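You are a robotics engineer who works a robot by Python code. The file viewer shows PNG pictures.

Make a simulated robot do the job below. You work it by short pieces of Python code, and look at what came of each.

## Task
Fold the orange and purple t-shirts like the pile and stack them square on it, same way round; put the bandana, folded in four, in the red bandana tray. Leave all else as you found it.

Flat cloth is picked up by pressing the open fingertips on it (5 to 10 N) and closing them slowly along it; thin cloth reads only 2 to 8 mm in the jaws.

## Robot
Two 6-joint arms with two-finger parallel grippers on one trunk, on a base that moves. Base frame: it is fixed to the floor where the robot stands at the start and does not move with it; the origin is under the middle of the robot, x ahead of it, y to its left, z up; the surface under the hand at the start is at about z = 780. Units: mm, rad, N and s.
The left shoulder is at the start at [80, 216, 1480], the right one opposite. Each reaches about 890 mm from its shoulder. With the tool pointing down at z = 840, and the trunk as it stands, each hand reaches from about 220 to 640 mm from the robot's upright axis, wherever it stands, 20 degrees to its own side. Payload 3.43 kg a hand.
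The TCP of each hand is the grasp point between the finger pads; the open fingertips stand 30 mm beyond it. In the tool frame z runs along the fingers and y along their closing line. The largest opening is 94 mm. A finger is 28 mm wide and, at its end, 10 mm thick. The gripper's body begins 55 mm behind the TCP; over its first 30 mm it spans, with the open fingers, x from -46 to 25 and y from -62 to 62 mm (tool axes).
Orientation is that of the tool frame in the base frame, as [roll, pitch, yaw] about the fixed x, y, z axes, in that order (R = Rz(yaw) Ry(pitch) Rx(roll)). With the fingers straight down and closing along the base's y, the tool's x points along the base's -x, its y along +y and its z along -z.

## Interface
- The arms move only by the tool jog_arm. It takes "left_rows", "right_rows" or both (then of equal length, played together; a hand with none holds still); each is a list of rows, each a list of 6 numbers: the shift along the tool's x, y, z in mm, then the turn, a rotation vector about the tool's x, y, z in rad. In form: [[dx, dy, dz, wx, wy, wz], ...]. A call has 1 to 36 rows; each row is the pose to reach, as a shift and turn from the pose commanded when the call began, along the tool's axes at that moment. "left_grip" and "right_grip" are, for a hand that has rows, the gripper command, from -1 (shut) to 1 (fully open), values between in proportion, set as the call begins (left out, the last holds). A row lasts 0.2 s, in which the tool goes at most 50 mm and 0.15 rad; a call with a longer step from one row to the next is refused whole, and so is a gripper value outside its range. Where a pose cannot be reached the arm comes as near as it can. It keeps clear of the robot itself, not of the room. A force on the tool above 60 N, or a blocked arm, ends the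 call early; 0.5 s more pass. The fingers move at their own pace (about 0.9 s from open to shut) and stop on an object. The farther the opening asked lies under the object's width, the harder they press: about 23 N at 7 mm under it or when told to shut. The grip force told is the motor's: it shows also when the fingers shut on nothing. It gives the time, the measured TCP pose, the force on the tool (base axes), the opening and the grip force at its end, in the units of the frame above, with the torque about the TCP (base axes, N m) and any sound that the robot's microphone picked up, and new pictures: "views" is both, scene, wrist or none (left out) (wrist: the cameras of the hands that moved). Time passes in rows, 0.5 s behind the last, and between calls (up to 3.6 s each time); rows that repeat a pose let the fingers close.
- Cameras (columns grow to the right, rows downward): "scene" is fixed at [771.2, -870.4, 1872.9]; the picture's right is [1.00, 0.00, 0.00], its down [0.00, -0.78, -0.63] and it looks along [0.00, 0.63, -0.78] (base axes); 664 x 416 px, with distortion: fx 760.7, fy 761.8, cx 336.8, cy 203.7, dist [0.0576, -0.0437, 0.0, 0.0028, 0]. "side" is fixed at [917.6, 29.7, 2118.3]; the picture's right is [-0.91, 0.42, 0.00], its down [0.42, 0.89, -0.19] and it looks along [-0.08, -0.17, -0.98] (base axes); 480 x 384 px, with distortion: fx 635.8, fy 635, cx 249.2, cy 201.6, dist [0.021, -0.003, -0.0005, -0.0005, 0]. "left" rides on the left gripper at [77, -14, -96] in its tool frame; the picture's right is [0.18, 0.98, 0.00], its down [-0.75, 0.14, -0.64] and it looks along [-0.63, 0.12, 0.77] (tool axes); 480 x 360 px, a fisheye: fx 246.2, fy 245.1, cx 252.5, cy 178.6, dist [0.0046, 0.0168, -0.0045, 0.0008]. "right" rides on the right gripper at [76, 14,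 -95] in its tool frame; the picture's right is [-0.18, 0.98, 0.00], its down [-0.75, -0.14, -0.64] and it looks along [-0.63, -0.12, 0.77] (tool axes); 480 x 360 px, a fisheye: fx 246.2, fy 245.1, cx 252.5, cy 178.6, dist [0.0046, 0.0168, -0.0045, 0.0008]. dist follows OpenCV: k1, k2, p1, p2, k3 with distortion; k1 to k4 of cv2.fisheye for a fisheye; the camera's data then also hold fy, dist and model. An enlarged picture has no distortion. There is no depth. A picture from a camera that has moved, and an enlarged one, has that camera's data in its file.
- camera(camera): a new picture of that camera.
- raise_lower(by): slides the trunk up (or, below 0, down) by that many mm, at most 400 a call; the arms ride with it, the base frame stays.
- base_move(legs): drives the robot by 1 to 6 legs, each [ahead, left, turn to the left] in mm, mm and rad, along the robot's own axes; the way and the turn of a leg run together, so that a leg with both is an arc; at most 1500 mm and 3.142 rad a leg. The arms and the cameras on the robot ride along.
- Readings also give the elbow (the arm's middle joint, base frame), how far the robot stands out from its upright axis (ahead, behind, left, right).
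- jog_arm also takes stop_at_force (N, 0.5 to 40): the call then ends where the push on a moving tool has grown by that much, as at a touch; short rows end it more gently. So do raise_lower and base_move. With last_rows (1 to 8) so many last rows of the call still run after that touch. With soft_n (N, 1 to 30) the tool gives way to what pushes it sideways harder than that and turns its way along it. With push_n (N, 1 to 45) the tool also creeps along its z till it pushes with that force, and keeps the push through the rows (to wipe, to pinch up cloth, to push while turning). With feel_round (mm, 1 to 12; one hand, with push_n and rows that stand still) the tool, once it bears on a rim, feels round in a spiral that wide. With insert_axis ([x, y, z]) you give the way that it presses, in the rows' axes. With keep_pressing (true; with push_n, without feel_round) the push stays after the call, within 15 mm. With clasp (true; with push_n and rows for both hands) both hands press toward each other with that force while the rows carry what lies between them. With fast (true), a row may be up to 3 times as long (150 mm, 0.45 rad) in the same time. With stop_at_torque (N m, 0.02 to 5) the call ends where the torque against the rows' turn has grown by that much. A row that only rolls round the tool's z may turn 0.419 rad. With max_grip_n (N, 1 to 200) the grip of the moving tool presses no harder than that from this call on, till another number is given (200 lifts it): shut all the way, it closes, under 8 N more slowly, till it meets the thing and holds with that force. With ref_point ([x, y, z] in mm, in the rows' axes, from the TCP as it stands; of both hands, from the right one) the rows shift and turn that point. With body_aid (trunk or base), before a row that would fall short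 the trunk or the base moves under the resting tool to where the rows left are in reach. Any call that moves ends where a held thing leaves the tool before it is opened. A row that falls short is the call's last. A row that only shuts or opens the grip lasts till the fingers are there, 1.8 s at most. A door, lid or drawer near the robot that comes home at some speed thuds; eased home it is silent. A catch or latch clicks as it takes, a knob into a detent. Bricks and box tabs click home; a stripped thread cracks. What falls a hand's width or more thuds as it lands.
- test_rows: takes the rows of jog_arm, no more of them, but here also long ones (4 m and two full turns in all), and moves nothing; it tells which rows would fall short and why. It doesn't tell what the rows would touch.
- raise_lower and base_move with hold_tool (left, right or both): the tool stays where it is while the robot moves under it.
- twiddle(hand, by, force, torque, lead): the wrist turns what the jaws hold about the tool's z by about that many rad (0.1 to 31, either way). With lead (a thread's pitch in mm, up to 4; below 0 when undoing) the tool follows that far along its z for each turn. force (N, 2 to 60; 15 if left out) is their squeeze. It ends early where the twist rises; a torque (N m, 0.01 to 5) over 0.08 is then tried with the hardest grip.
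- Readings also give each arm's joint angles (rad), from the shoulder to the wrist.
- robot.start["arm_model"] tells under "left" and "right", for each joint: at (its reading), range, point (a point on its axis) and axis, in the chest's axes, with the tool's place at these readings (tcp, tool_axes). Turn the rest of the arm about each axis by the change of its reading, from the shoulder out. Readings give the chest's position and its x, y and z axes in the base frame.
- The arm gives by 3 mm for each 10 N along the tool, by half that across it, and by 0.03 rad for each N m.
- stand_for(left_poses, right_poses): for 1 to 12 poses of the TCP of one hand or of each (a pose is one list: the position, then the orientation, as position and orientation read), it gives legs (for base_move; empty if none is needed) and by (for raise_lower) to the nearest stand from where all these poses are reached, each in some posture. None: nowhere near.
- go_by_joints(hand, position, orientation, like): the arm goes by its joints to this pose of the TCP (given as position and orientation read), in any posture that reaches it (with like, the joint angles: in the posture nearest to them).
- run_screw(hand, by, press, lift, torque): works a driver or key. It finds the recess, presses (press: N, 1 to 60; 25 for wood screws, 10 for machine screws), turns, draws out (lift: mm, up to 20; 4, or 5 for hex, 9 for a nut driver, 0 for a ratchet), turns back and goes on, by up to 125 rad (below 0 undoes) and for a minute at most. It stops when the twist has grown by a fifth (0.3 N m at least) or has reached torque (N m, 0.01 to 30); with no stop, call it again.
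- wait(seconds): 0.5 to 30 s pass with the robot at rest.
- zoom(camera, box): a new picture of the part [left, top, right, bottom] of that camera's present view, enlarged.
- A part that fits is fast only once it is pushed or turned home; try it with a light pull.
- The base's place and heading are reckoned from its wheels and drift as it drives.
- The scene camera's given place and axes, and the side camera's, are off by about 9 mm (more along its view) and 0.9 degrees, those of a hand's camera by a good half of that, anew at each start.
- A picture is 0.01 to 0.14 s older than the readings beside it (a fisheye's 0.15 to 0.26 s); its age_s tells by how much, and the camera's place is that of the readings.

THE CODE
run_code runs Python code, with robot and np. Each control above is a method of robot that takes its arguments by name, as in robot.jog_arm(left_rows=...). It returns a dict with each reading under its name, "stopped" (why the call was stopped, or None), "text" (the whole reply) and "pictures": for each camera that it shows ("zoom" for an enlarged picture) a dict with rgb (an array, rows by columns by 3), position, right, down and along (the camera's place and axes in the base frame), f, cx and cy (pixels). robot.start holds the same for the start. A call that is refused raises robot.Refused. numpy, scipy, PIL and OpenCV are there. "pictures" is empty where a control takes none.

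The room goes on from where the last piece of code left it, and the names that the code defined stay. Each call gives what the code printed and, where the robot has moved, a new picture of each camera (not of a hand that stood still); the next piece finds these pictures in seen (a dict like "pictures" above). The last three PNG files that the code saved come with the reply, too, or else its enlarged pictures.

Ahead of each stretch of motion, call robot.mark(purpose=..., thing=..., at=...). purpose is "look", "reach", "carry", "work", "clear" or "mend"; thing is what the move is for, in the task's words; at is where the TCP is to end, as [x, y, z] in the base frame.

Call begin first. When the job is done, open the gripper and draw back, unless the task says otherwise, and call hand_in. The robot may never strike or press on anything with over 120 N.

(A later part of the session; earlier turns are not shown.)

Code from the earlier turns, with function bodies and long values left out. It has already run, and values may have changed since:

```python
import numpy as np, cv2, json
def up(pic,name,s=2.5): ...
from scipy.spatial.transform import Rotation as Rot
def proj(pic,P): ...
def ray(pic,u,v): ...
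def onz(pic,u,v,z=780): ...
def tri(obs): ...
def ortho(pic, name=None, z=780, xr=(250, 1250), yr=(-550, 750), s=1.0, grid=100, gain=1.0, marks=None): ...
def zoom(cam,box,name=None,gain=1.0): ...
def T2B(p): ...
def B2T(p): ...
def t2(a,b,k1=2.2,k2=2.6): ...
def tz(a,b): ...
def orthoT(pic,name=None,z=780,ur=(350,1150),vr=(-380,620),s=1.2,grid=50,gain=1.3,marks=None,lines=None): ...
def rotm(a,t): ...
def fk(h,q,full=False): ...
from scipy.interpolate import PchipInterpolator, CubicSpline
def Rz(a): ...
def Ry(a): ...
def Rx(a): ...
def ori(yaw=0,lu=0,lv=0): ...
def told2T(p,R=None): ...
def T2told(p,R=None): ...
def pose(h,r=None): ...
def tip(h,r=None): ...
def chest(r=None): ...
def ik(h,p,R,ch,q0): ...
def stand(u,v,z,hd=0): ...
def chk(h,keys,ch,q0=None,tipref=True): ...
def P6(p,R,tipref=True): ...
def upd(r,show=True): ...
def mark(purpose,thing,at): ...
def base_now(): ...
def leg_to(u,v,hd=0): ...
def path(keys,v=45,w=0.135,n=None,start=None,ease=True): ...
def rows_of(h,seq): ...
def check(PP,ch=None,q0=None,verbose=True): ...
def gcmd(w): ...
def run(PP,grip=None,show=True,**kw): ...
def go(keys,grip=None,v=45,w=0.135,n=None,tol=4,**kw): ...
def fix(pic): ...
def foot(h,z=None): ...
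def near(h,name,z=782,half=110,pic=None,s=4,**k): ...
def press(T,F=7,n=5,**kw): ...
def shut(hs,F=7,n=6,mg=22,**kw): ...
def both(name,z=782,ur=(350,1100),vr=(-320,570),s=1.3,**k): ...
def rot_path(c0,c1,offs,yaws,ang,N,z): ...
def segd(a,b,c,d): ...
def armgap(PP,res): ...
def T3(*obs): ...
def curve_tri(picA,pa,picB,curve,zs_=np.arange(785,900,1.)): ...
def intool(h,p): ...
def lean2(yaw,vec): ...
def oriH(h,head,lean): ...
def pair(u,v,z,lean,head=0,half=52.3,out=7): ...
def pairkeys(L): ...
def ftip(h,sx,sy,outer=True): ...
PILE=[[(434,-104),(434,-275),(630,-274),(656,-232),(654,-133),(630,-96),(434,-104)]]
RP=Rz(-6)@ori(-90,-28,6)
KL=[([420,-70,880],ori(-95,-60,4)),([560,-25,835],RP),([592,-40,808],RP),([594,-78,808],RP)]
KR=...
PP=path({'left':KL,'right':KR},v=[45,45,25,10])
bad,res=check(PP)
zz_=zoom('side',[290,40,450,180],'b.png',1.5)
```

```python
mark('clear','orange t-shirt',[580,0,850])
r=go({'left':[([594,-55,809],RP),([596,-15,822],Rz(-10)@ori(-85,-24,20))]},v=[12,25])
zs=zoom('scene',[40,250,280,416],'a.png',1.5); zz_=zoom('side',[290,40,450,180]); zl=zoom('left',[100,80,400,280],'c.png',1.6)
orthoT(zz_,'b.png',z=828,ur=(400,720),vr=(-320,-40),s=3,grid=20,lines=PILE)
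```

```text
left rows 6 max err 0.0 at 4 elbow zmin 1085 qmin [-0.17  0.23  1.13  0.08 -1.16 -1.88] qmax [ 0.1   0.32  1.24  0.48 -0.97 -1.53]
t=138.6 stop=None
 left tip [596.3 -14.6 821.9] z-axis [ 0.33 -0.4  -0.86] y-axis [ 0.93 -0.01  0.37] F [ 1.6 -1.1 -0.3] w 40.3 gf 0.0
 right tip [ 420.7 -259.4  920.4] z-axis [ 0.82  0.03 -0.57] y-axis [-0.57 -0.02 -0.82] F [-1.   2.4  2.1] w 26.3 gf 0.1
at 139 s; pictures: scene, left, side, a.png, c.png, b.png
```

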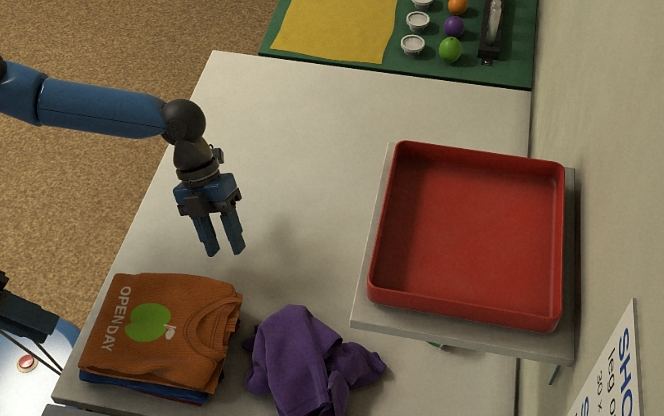

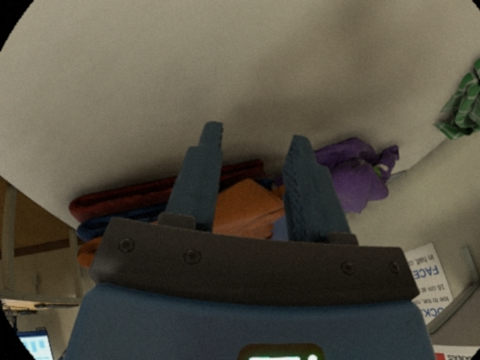

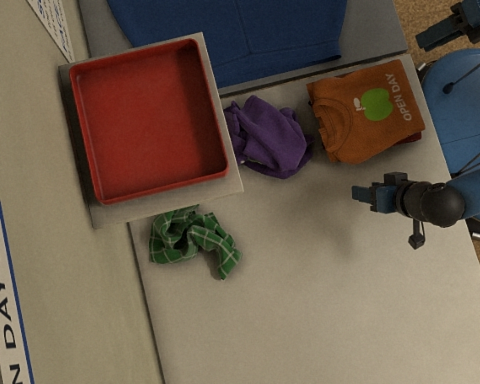

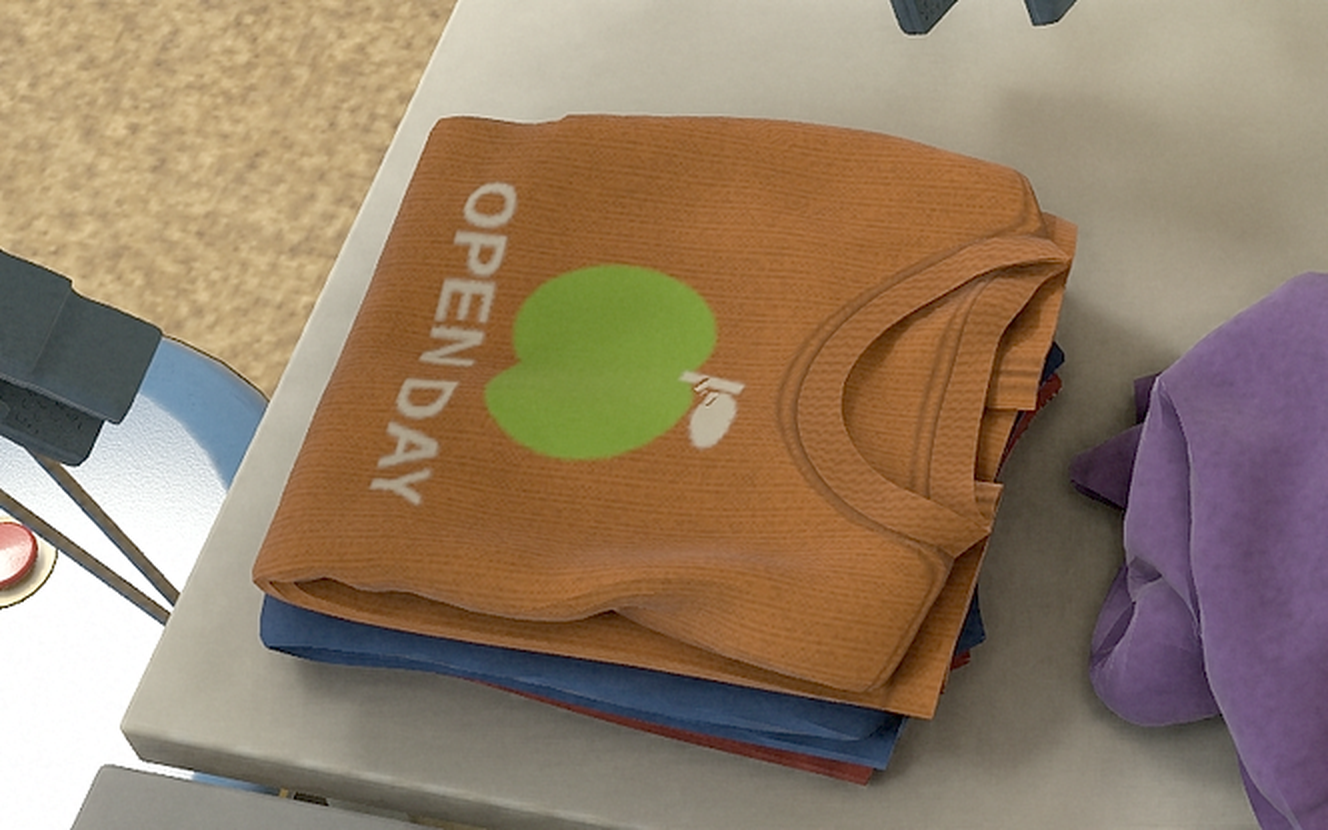

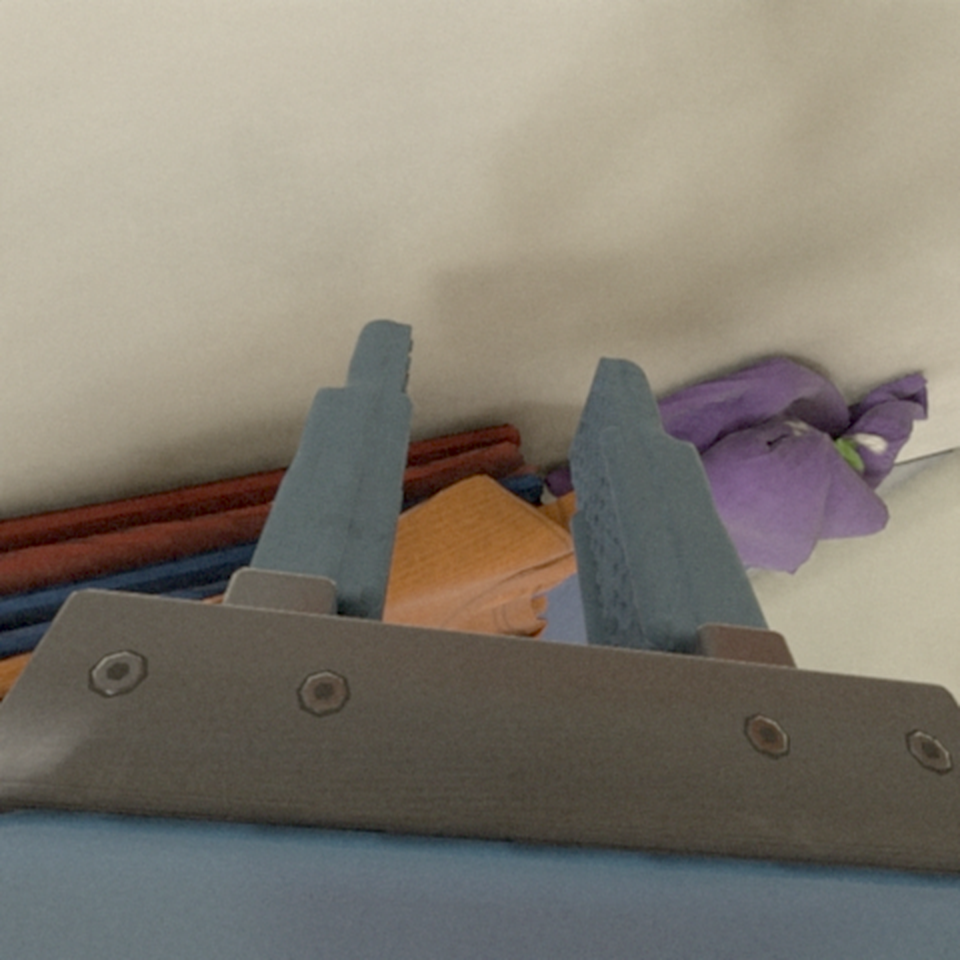

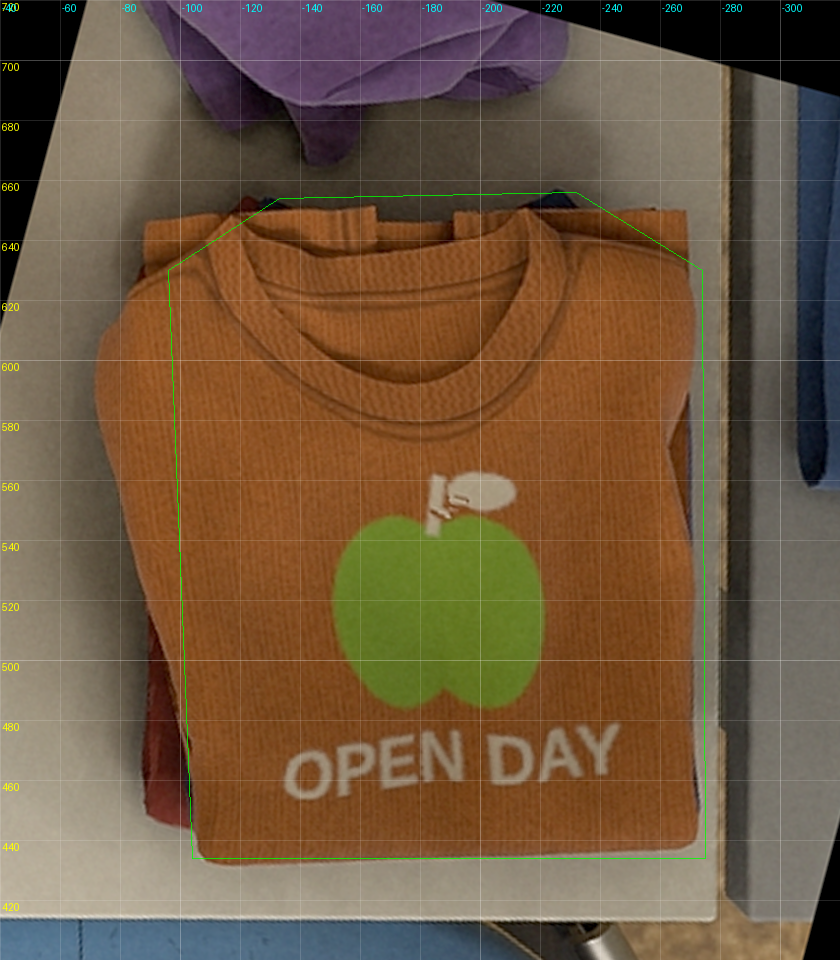

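```python
ZL=fix(zl)
zz_=zoom('side',[310,120,390,184],'a.png',1.5)
o,d=ray(ZL,478/2,476/2)
for z in(795,800,805,810,815,820):
    P=o+d*(z-o[2])/d[2]; print(z,B2T(P).round(),(proj(zz_,P)*2).round())
o,d=ray(ZL,402/2,516/2)
for z in(805,810,815,820,825):
    P=o+d*(z-o[2])/d[2]; print(z,B2T(P).round(),(proj(zz_,P)*2).round())
```

```text
795 [ 619. -129.  795.] [307. 309.]
800 [ 616. -117.  800.] [347. 356.]
805 [ 613. -106.  805.] [387. 405.]
810 [609. -94. 810.] [428. 454.]
815 [606. -82. 815.] [469. 503.]
820 [603. -71. 820.] [510. 553.]
805 [ 585. -129.  805.] [498. 246.]
810 [ 583. -116.  810.] [533. 303.]
815 [ 582. -103.  815.] [568. 360.]
820 [580. -90. 820.] [604. 418.]
825 [578. -77. 825.] [640. 476.]
at 139 s; pictures: a.png
```

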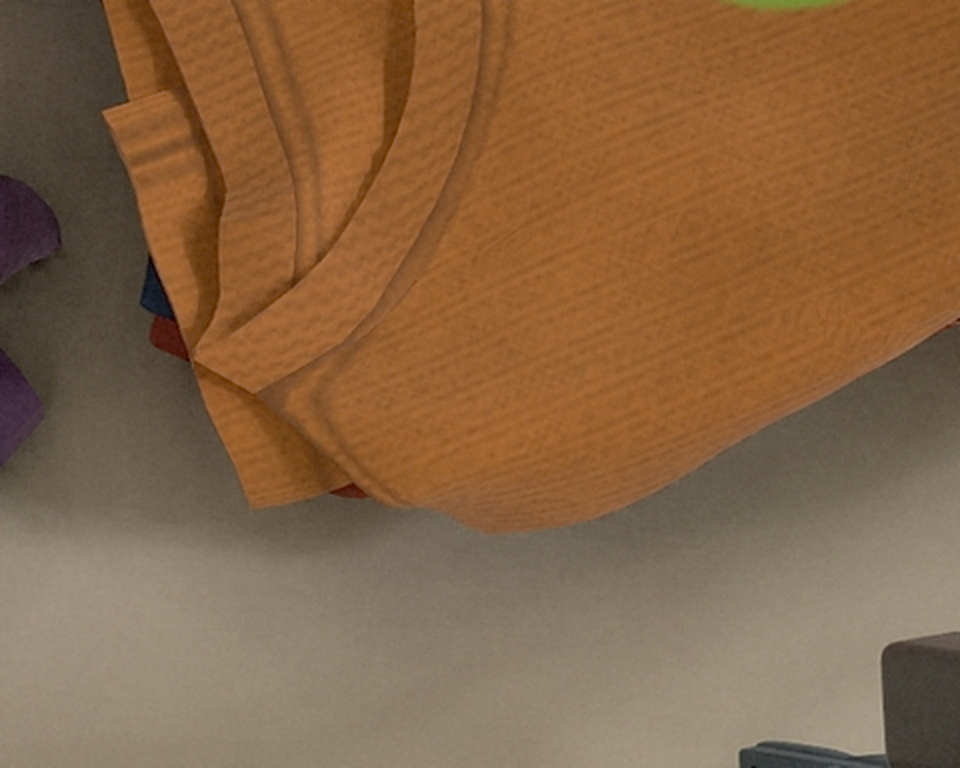

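```python
RP=oriH('left',-60,64); t=np.array([594,-88,826.])
mark('mend','orange t-shirt',t-30*RP[:,2])
KL=[(t+[-14,42,2],RP),(t,RP)]
r=go({'left':KL},v=[30,12],grip={'left':38})
zl=zoom('left',[130,50,370,230],'a.png',1.6); zz_=zoom('side',[300,100,420,196],'b.png',1.5)
```

```text
left rows 18 max err 46.3 at 11 elbow zmin 1083 qmin [ 0.09  0.22  1.03  0.52 -1.14 -3.  ] qmax [ 0.23  0.3   1.16  1.04 -1.01 -1.97]
Traceback (most recent call last):
  File "code59", line 5, in <module>
    r=go({'left':KL},v=[30,12],grip={'left':38})
  File "code11", line 79, in go
    if bad>tol: raise RuntimeError('unreachable %.1f'%bad)
                ^^^^^^^^^^^^^^^^^^^^^^^^^^^^^^^^^^^^^^^^^^
RuntimeError: unreachable 46.3
at 139 s; pictures: none, as the robot has not moved
```

```python
RP=oriH('right',-60,64)
KL=[(t+[-14,42,2],RP),(t,RP)]
r=go({'left':KL},v=[30,12],grip={'left':38})
zl=zoom('left',[130,50,370,230],'a.png',1.6); zz_=zoom('side',[300,100,420,196],'b.png',1.5)
```

```text
left rows 33 max err 0.0 at 2 elbow zmin 1098 qmin [ 0.1   0.33  0.72  0.5  -1.28 -1.83] qmax [ 0.28  0.45  1.12  1.29 -1.05 -0.3 ]
t=145.6 stop=None
 left tip [593.8 -88.8 825.1] z-axis [ 0.45 -0.78 -0.44] y-axis [-0.22  0.38 -0.9 ] F [ 0.8  0.3 -0.9] w 37.1 gf 0.1
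 right tip [ 420.6 -259.4  920.4] z-axis [ 0.82  0.03 -0.57] y-axis [-0.57 -0.02 -0.82] F [-0.8  1.6  1.7] w 26.3 gf 0.0
at 146 s; pictures: scene, left, side, a.png, b.png
```

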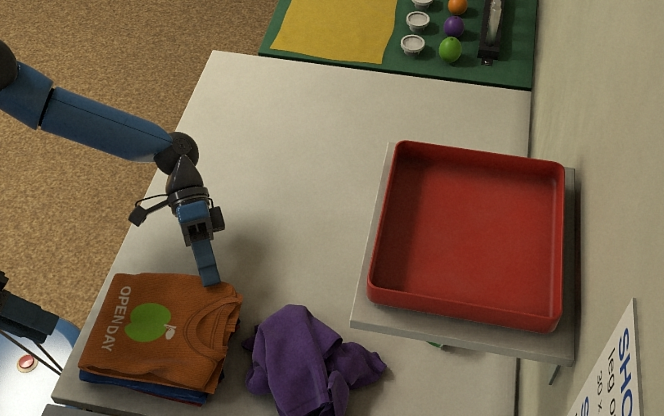

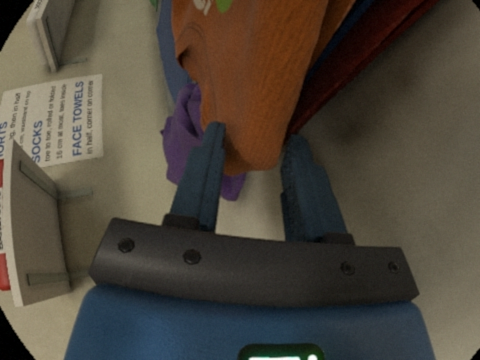

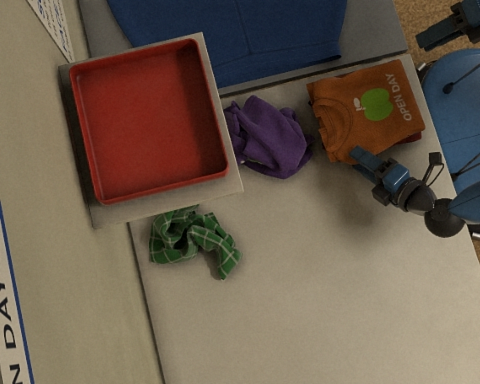

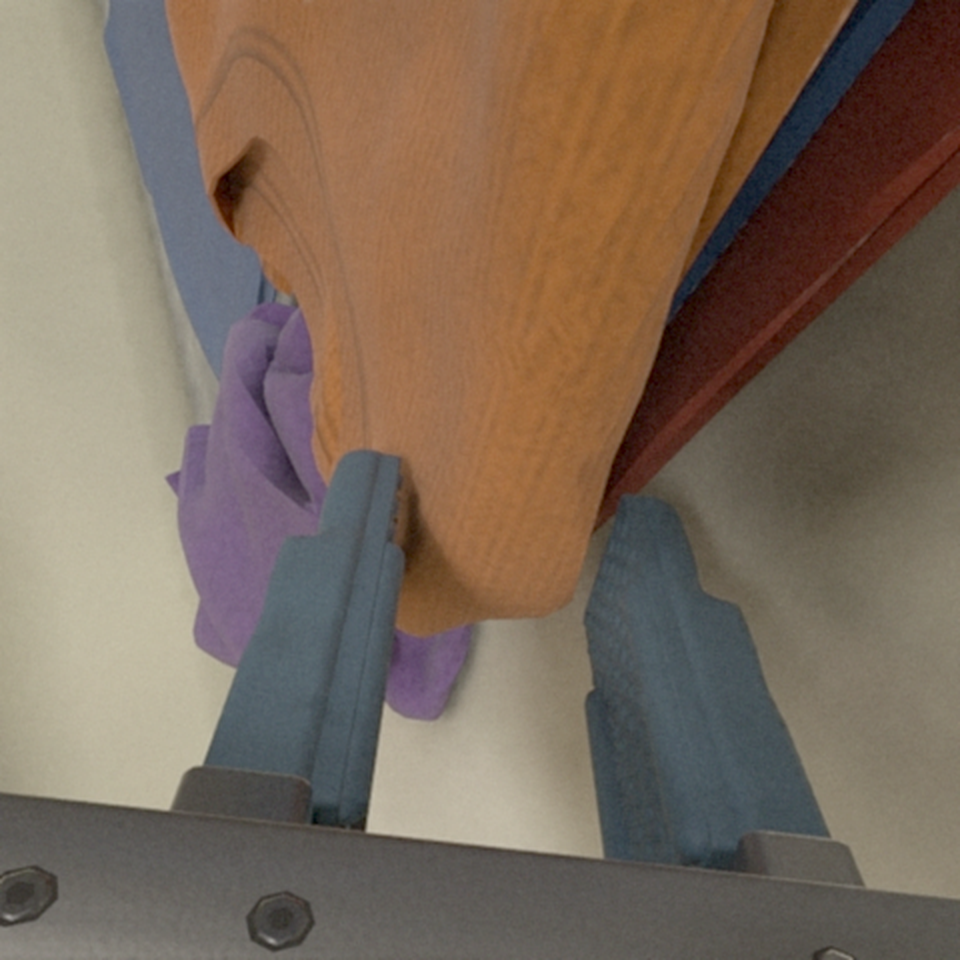

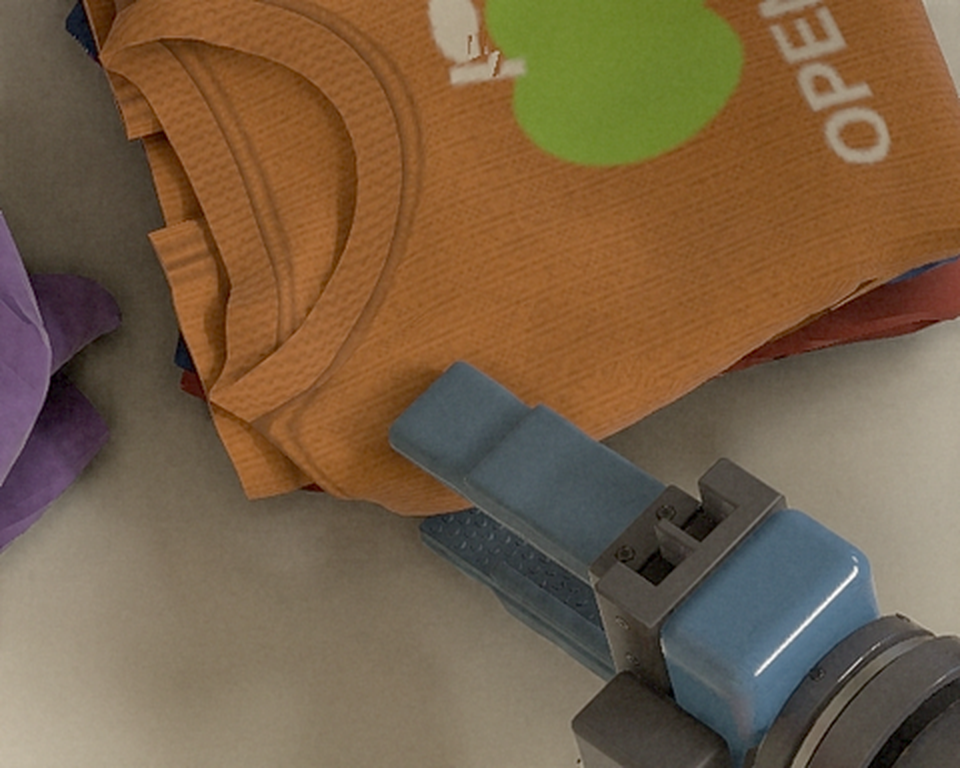

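```python
def path(keys,v=45,w=0.135,n=None,start=None,ease=True):
    K={}
    for h,ks in keys.items():
        s=(start or {}).get(h) or (tip(h),pose(h)[1])
        K[h]=[s]+[(np.array(p,float),R) for p,R in ks]
    m=len(next(iter(K.values()))); V=np.array([v[i] if np.ndim(v) else v for i in range(m-1)],float)
    dur=[]
    for i in range(1,m):
        d=0.2
        for h in K:
            a,b=K[h][i-1],K[h][i]
            d=max(d,np.linalg.norm(b[0]-a[0])/V[i-1],Rot.from_matrix(b[1]@a[1].T).magnitude()/w)
        dur.append(d)
    t=np.r_[0,np.cumsum(dur)]; F={}
    for h in K:
        Q=[Rot.from_matrix(k[1]).as_quat() for k in K[h]]
        for i in range(1,m):
            if Q[i]@Q[i-1]<0: Q[i]=-Q[i]
        F[h]=(PchipInterpolator(t,np.array([k[0] for k in K[h]])),PchipInterpolator(t,np.array(Q)))
    def ev(h,tt):
        Rs=Rot.from_quat(F[h][1](tt)); M=Rs.as_matrix(); return F[h][0](tt)-30*M[:,:,2],M,Rs
    tt=np.linspace(0,t[-1],600); cost=np.diff(tt)*0.6
    vloc=V[np.clip(np.searchsorted(t,tt[1:])-1,0,m-2)]
    for h in K:
        tc,M,Rs=ev(h,tt)
        cost=np.maximum(cost,np.maximum(np.linalg.norm(np.diff(tc,axis=0),axis=1)/vloc,(Rs[1:]*Rs[:-1].inv()).magnitude()/w))
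    cc=np.r_[0,np.cumsum(cost)]; N=n or max(1,int(np.ceil(cc[-1]+(0.8 if ease and cc[-1]>2.5 else 0))))
    wt=np.ones(N)
    if ease and N>3: wt[0]=wt[-1]=0.6
    ts=np.interp(np.cumsum(wt)/wt.sum()*cc[-1],cc,tt); out={}
    for h in K:
        tc,M,_=ev(h,ts); out[h]=list(zip(tc,M))
    return out
mark('mend','orange t-shirt',[578,-90,852])
r=shut(['left'],F=0,n=4)
if r['left_gripper_width']>2:
    RP2=oriH('right',-62,68)
    r=go({'left':[([594,-90,842],RP2),([597,-106,845],RP2),([598,-116,839],RP2)]},v=8,tol=6)
zl=zoom('left',[130,0,370,200],'a.png',1.6); zz_=zoom('side',[290,40,450,180],'b.png',1.5); zs=zoom('scene',[40,250,280,416],'c.png',1.5)
```

```text
t=147.1 stop=None
 left tip [594.5 -88.7 826.9] z-axis [ 0.45 -0.78 -0.44] y-axis [-0.21  0.38 -0.9 ] F [ 3.  -0.6  1.4] w 5.0 gf 23.1
 right tip [ 420.  -259.6  920.5] z-axis [ 0.82  0.03 -0.57] y-axis [-0.57 -0.02 -0.82] F [-0.9  1.3  1.5] w 26.3 gf 0.1
left rows 7 max err 0.0 at 6 elbow zmin 1106 qmin [ 0.1   0.38  0.67  1.32 -1.11 -0.37] qmax [ 0.16  0.41  0.72  1.39 -1.05 -0.33]
t=149.2 stop=None
 left tip [ 597.9 -115.7  837.6] z-axis [ 0.44 -0.82 -0.38] y-axis [-0.18  0.33 -0.93] F [ 2.6  1.1 -0.6] w 5.0 gf 23.4
 right tip [ 420.3 -259.5  920.4] z-axis [ 0.82  0.03 -0.57] y-axis [-0.57 -0.02 -0.82] F [-1.   1.4  1.6] w 26.3 gf 0.1
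at 150 s; pictures: scene, left, side, a.png, b.png, c.png
```

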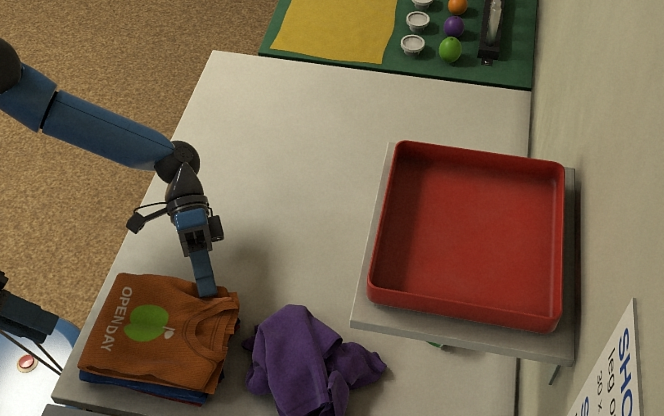

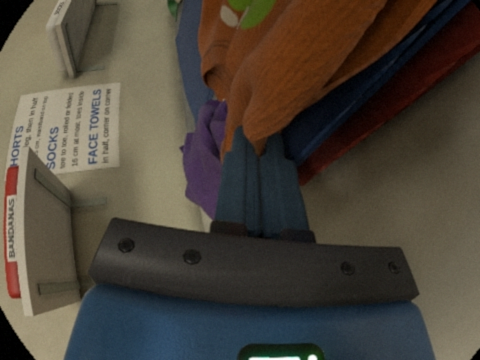

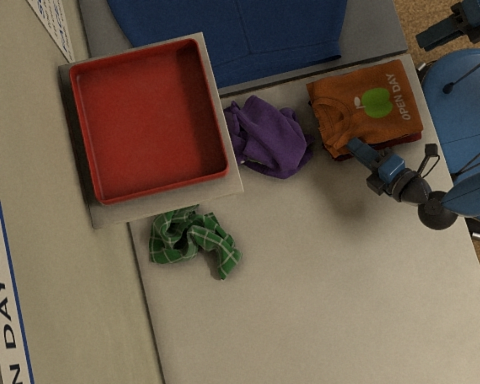

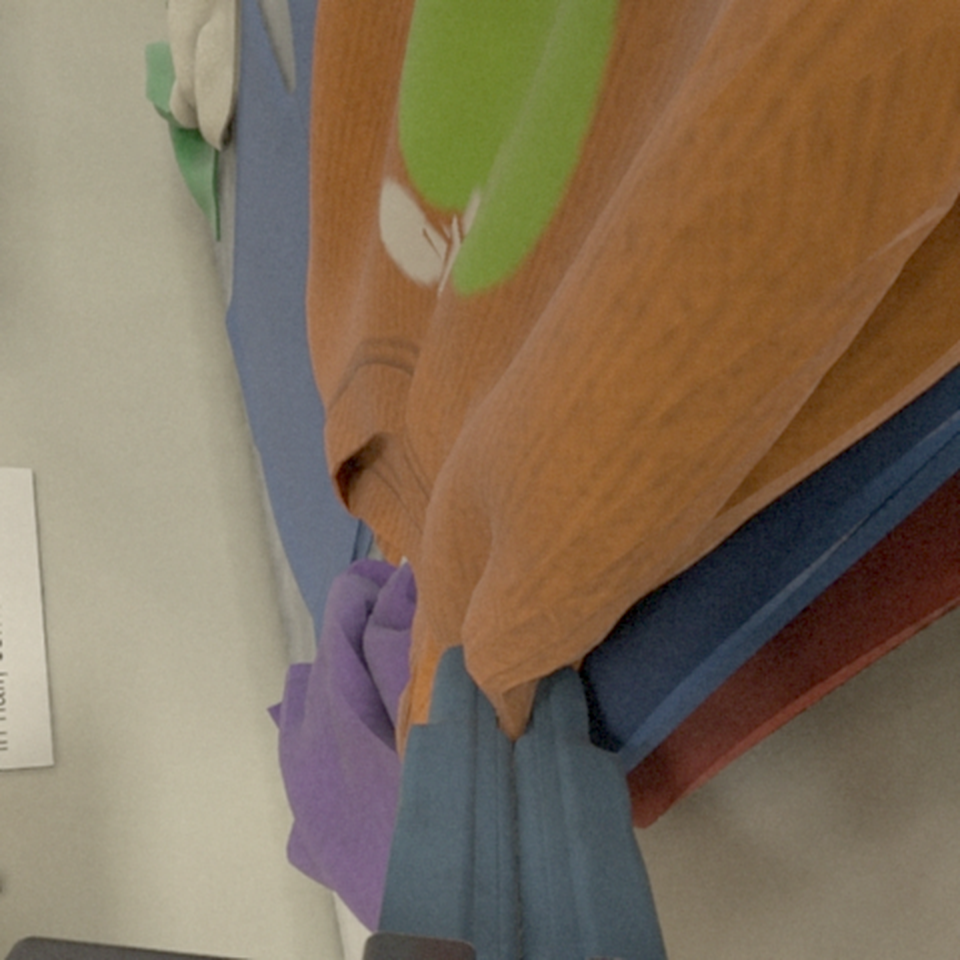

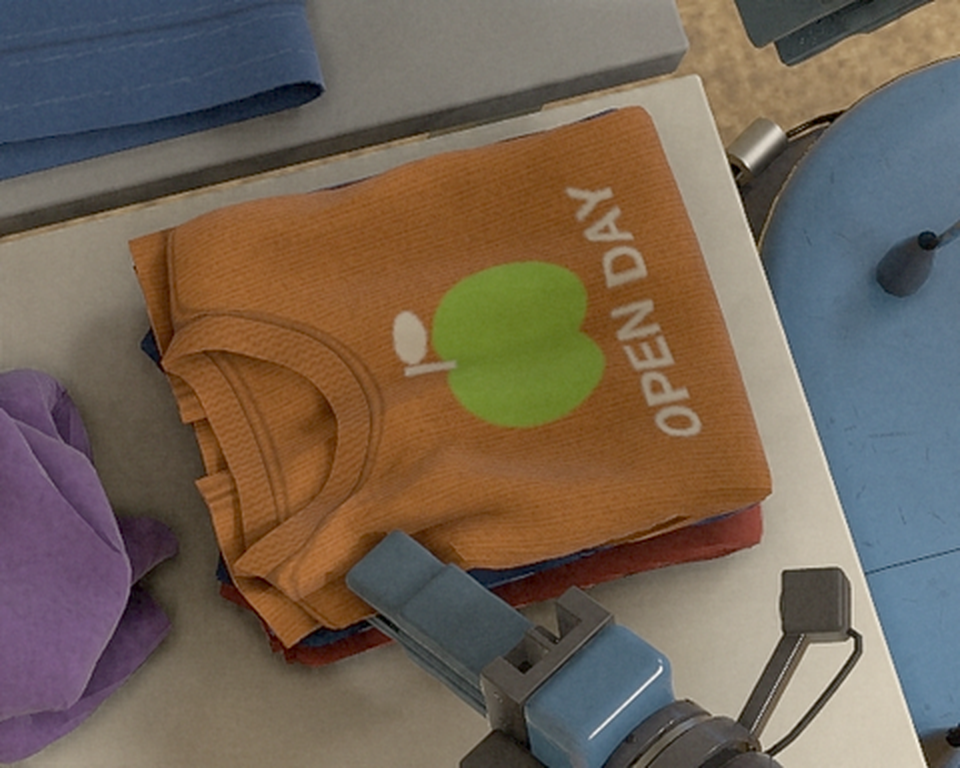

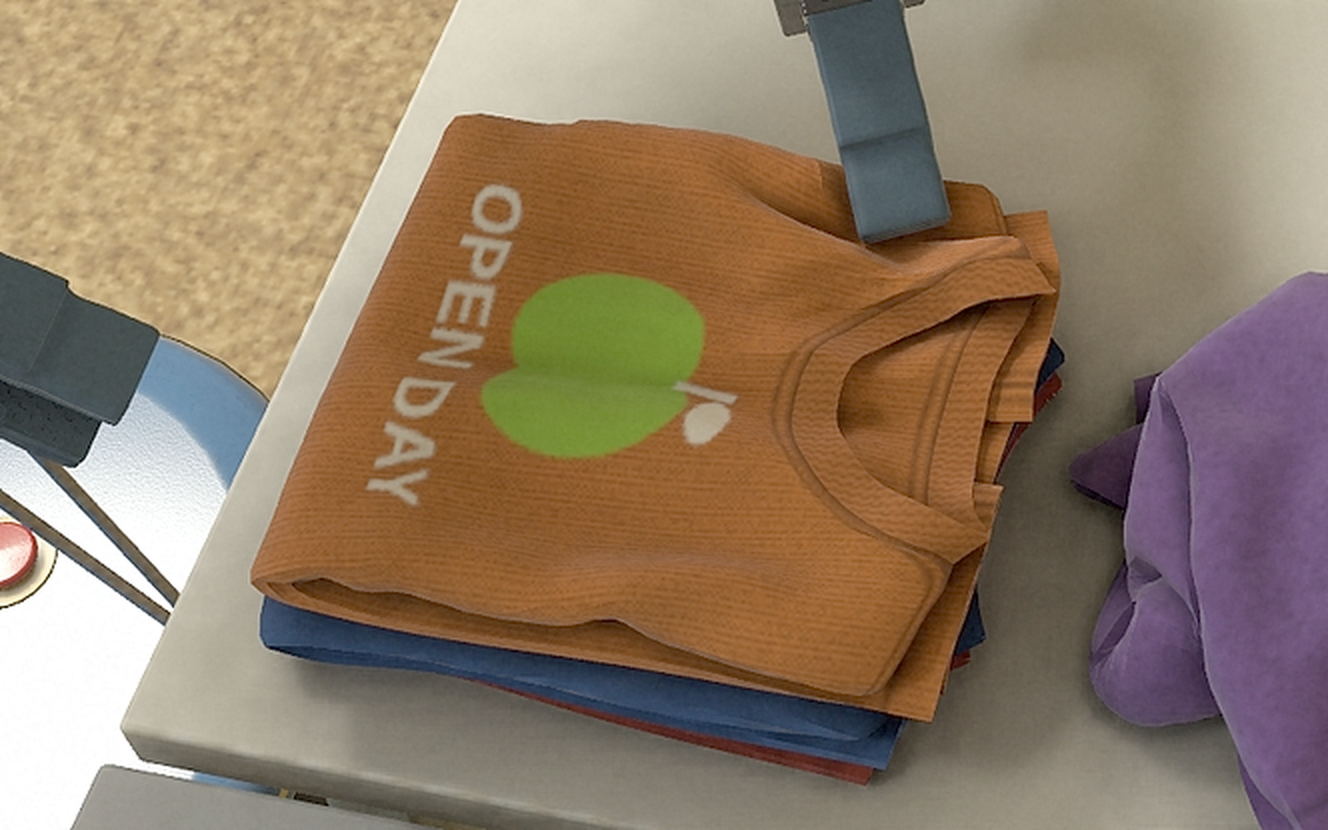

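```python
mark('clear','orange t-shirt',[560,-10,890])
r=go({'left':[([598,-116,841],RP2),([597,-113,841],RP2),([588,-80,841],RP2),([572,-40,880],oriH('right',-50,52))]},v=[2,3,12,30],grip={'left':20},tol=6,max_grip_n=200)
zz_=zoom('side',[290,40,450,180]); zs=zoom('scene',[40,250,280,416],'c.png',1.5); zl=zoom('left',[130,0,400,200],'a.png',1.6)
orthoT(zz_,'b.png',z=828,ur=(400,720),vr=(-320,-40),s=3,grid=20,lines=PILE)
```

```text
left rows 10 max err 0.0 at 6 elbow zmin 1075 qmin [ 0.1   0.13  0.68  0.85 -1.14 -0.36] qmax [ 0.2   0.4   1.4   1.38 -1.05  0.32]
t=152.0 stop=None
 left tip [572.  -39.9 880.4] z-axis [ 0.51 -0.6  -0.62] y-axis [-0.4   0.47 -0.79] F [ 1.4 -1.  -0.6] w 19.8 gf 0.0
 right tip [ 420.5 -259.5  920.3] z-axis [ 0.82  0.03 -0.57] y-axis [-0.57 -0.02 -0.82] F [-0.9  2.   2.4] w 26.3 gf 0.2
at 152 s; pictures: scene, left, side, c.png, a.png, b.png
```

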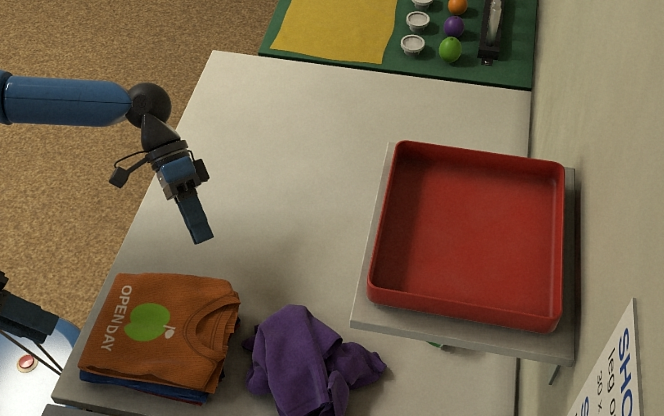

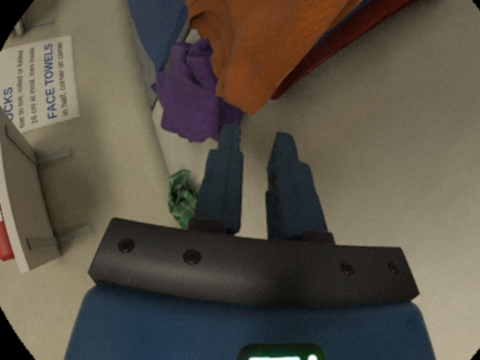

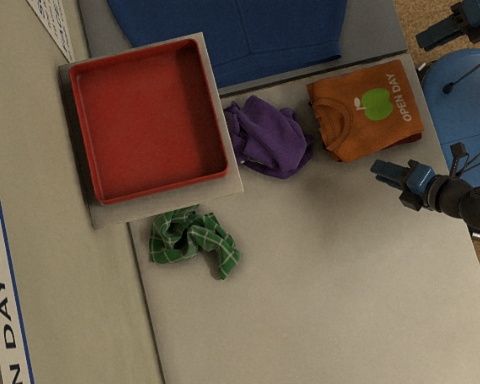

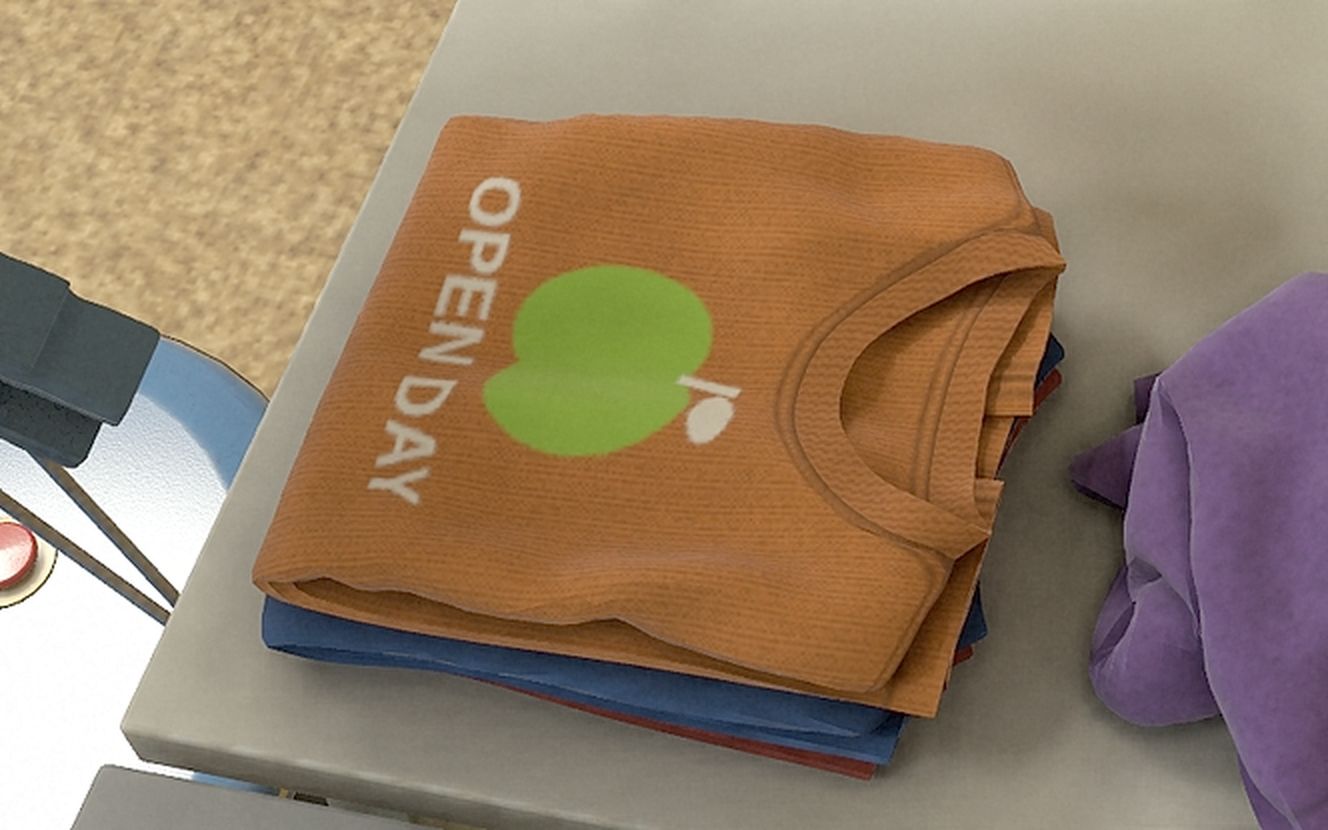

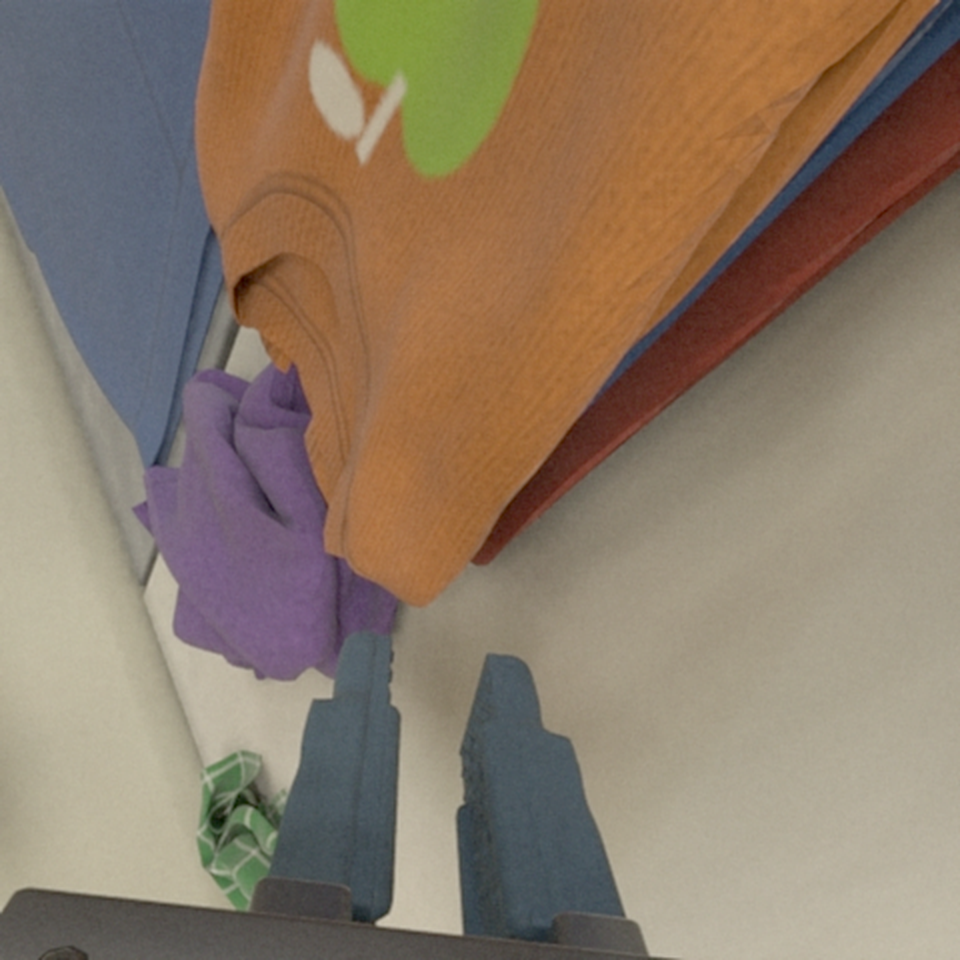

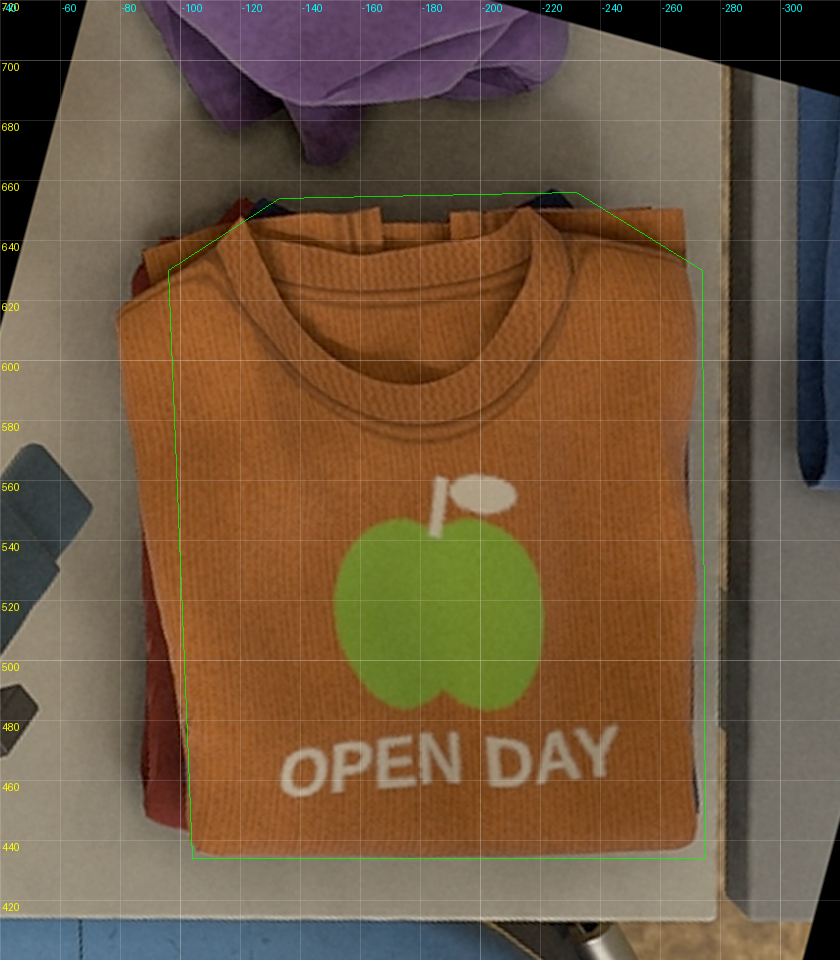

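```python
zp_r=zoom('right',[165,35,235,135],'a.png',1.8)
zp_s=zoom('scene',[280,345,370,416],'b.png',1.8)
zp_d=zoom('side',[215,88,290,148],'c.png',1.8)
```

```text
at 152 s; pictures: a.png, b.png, c.png
```

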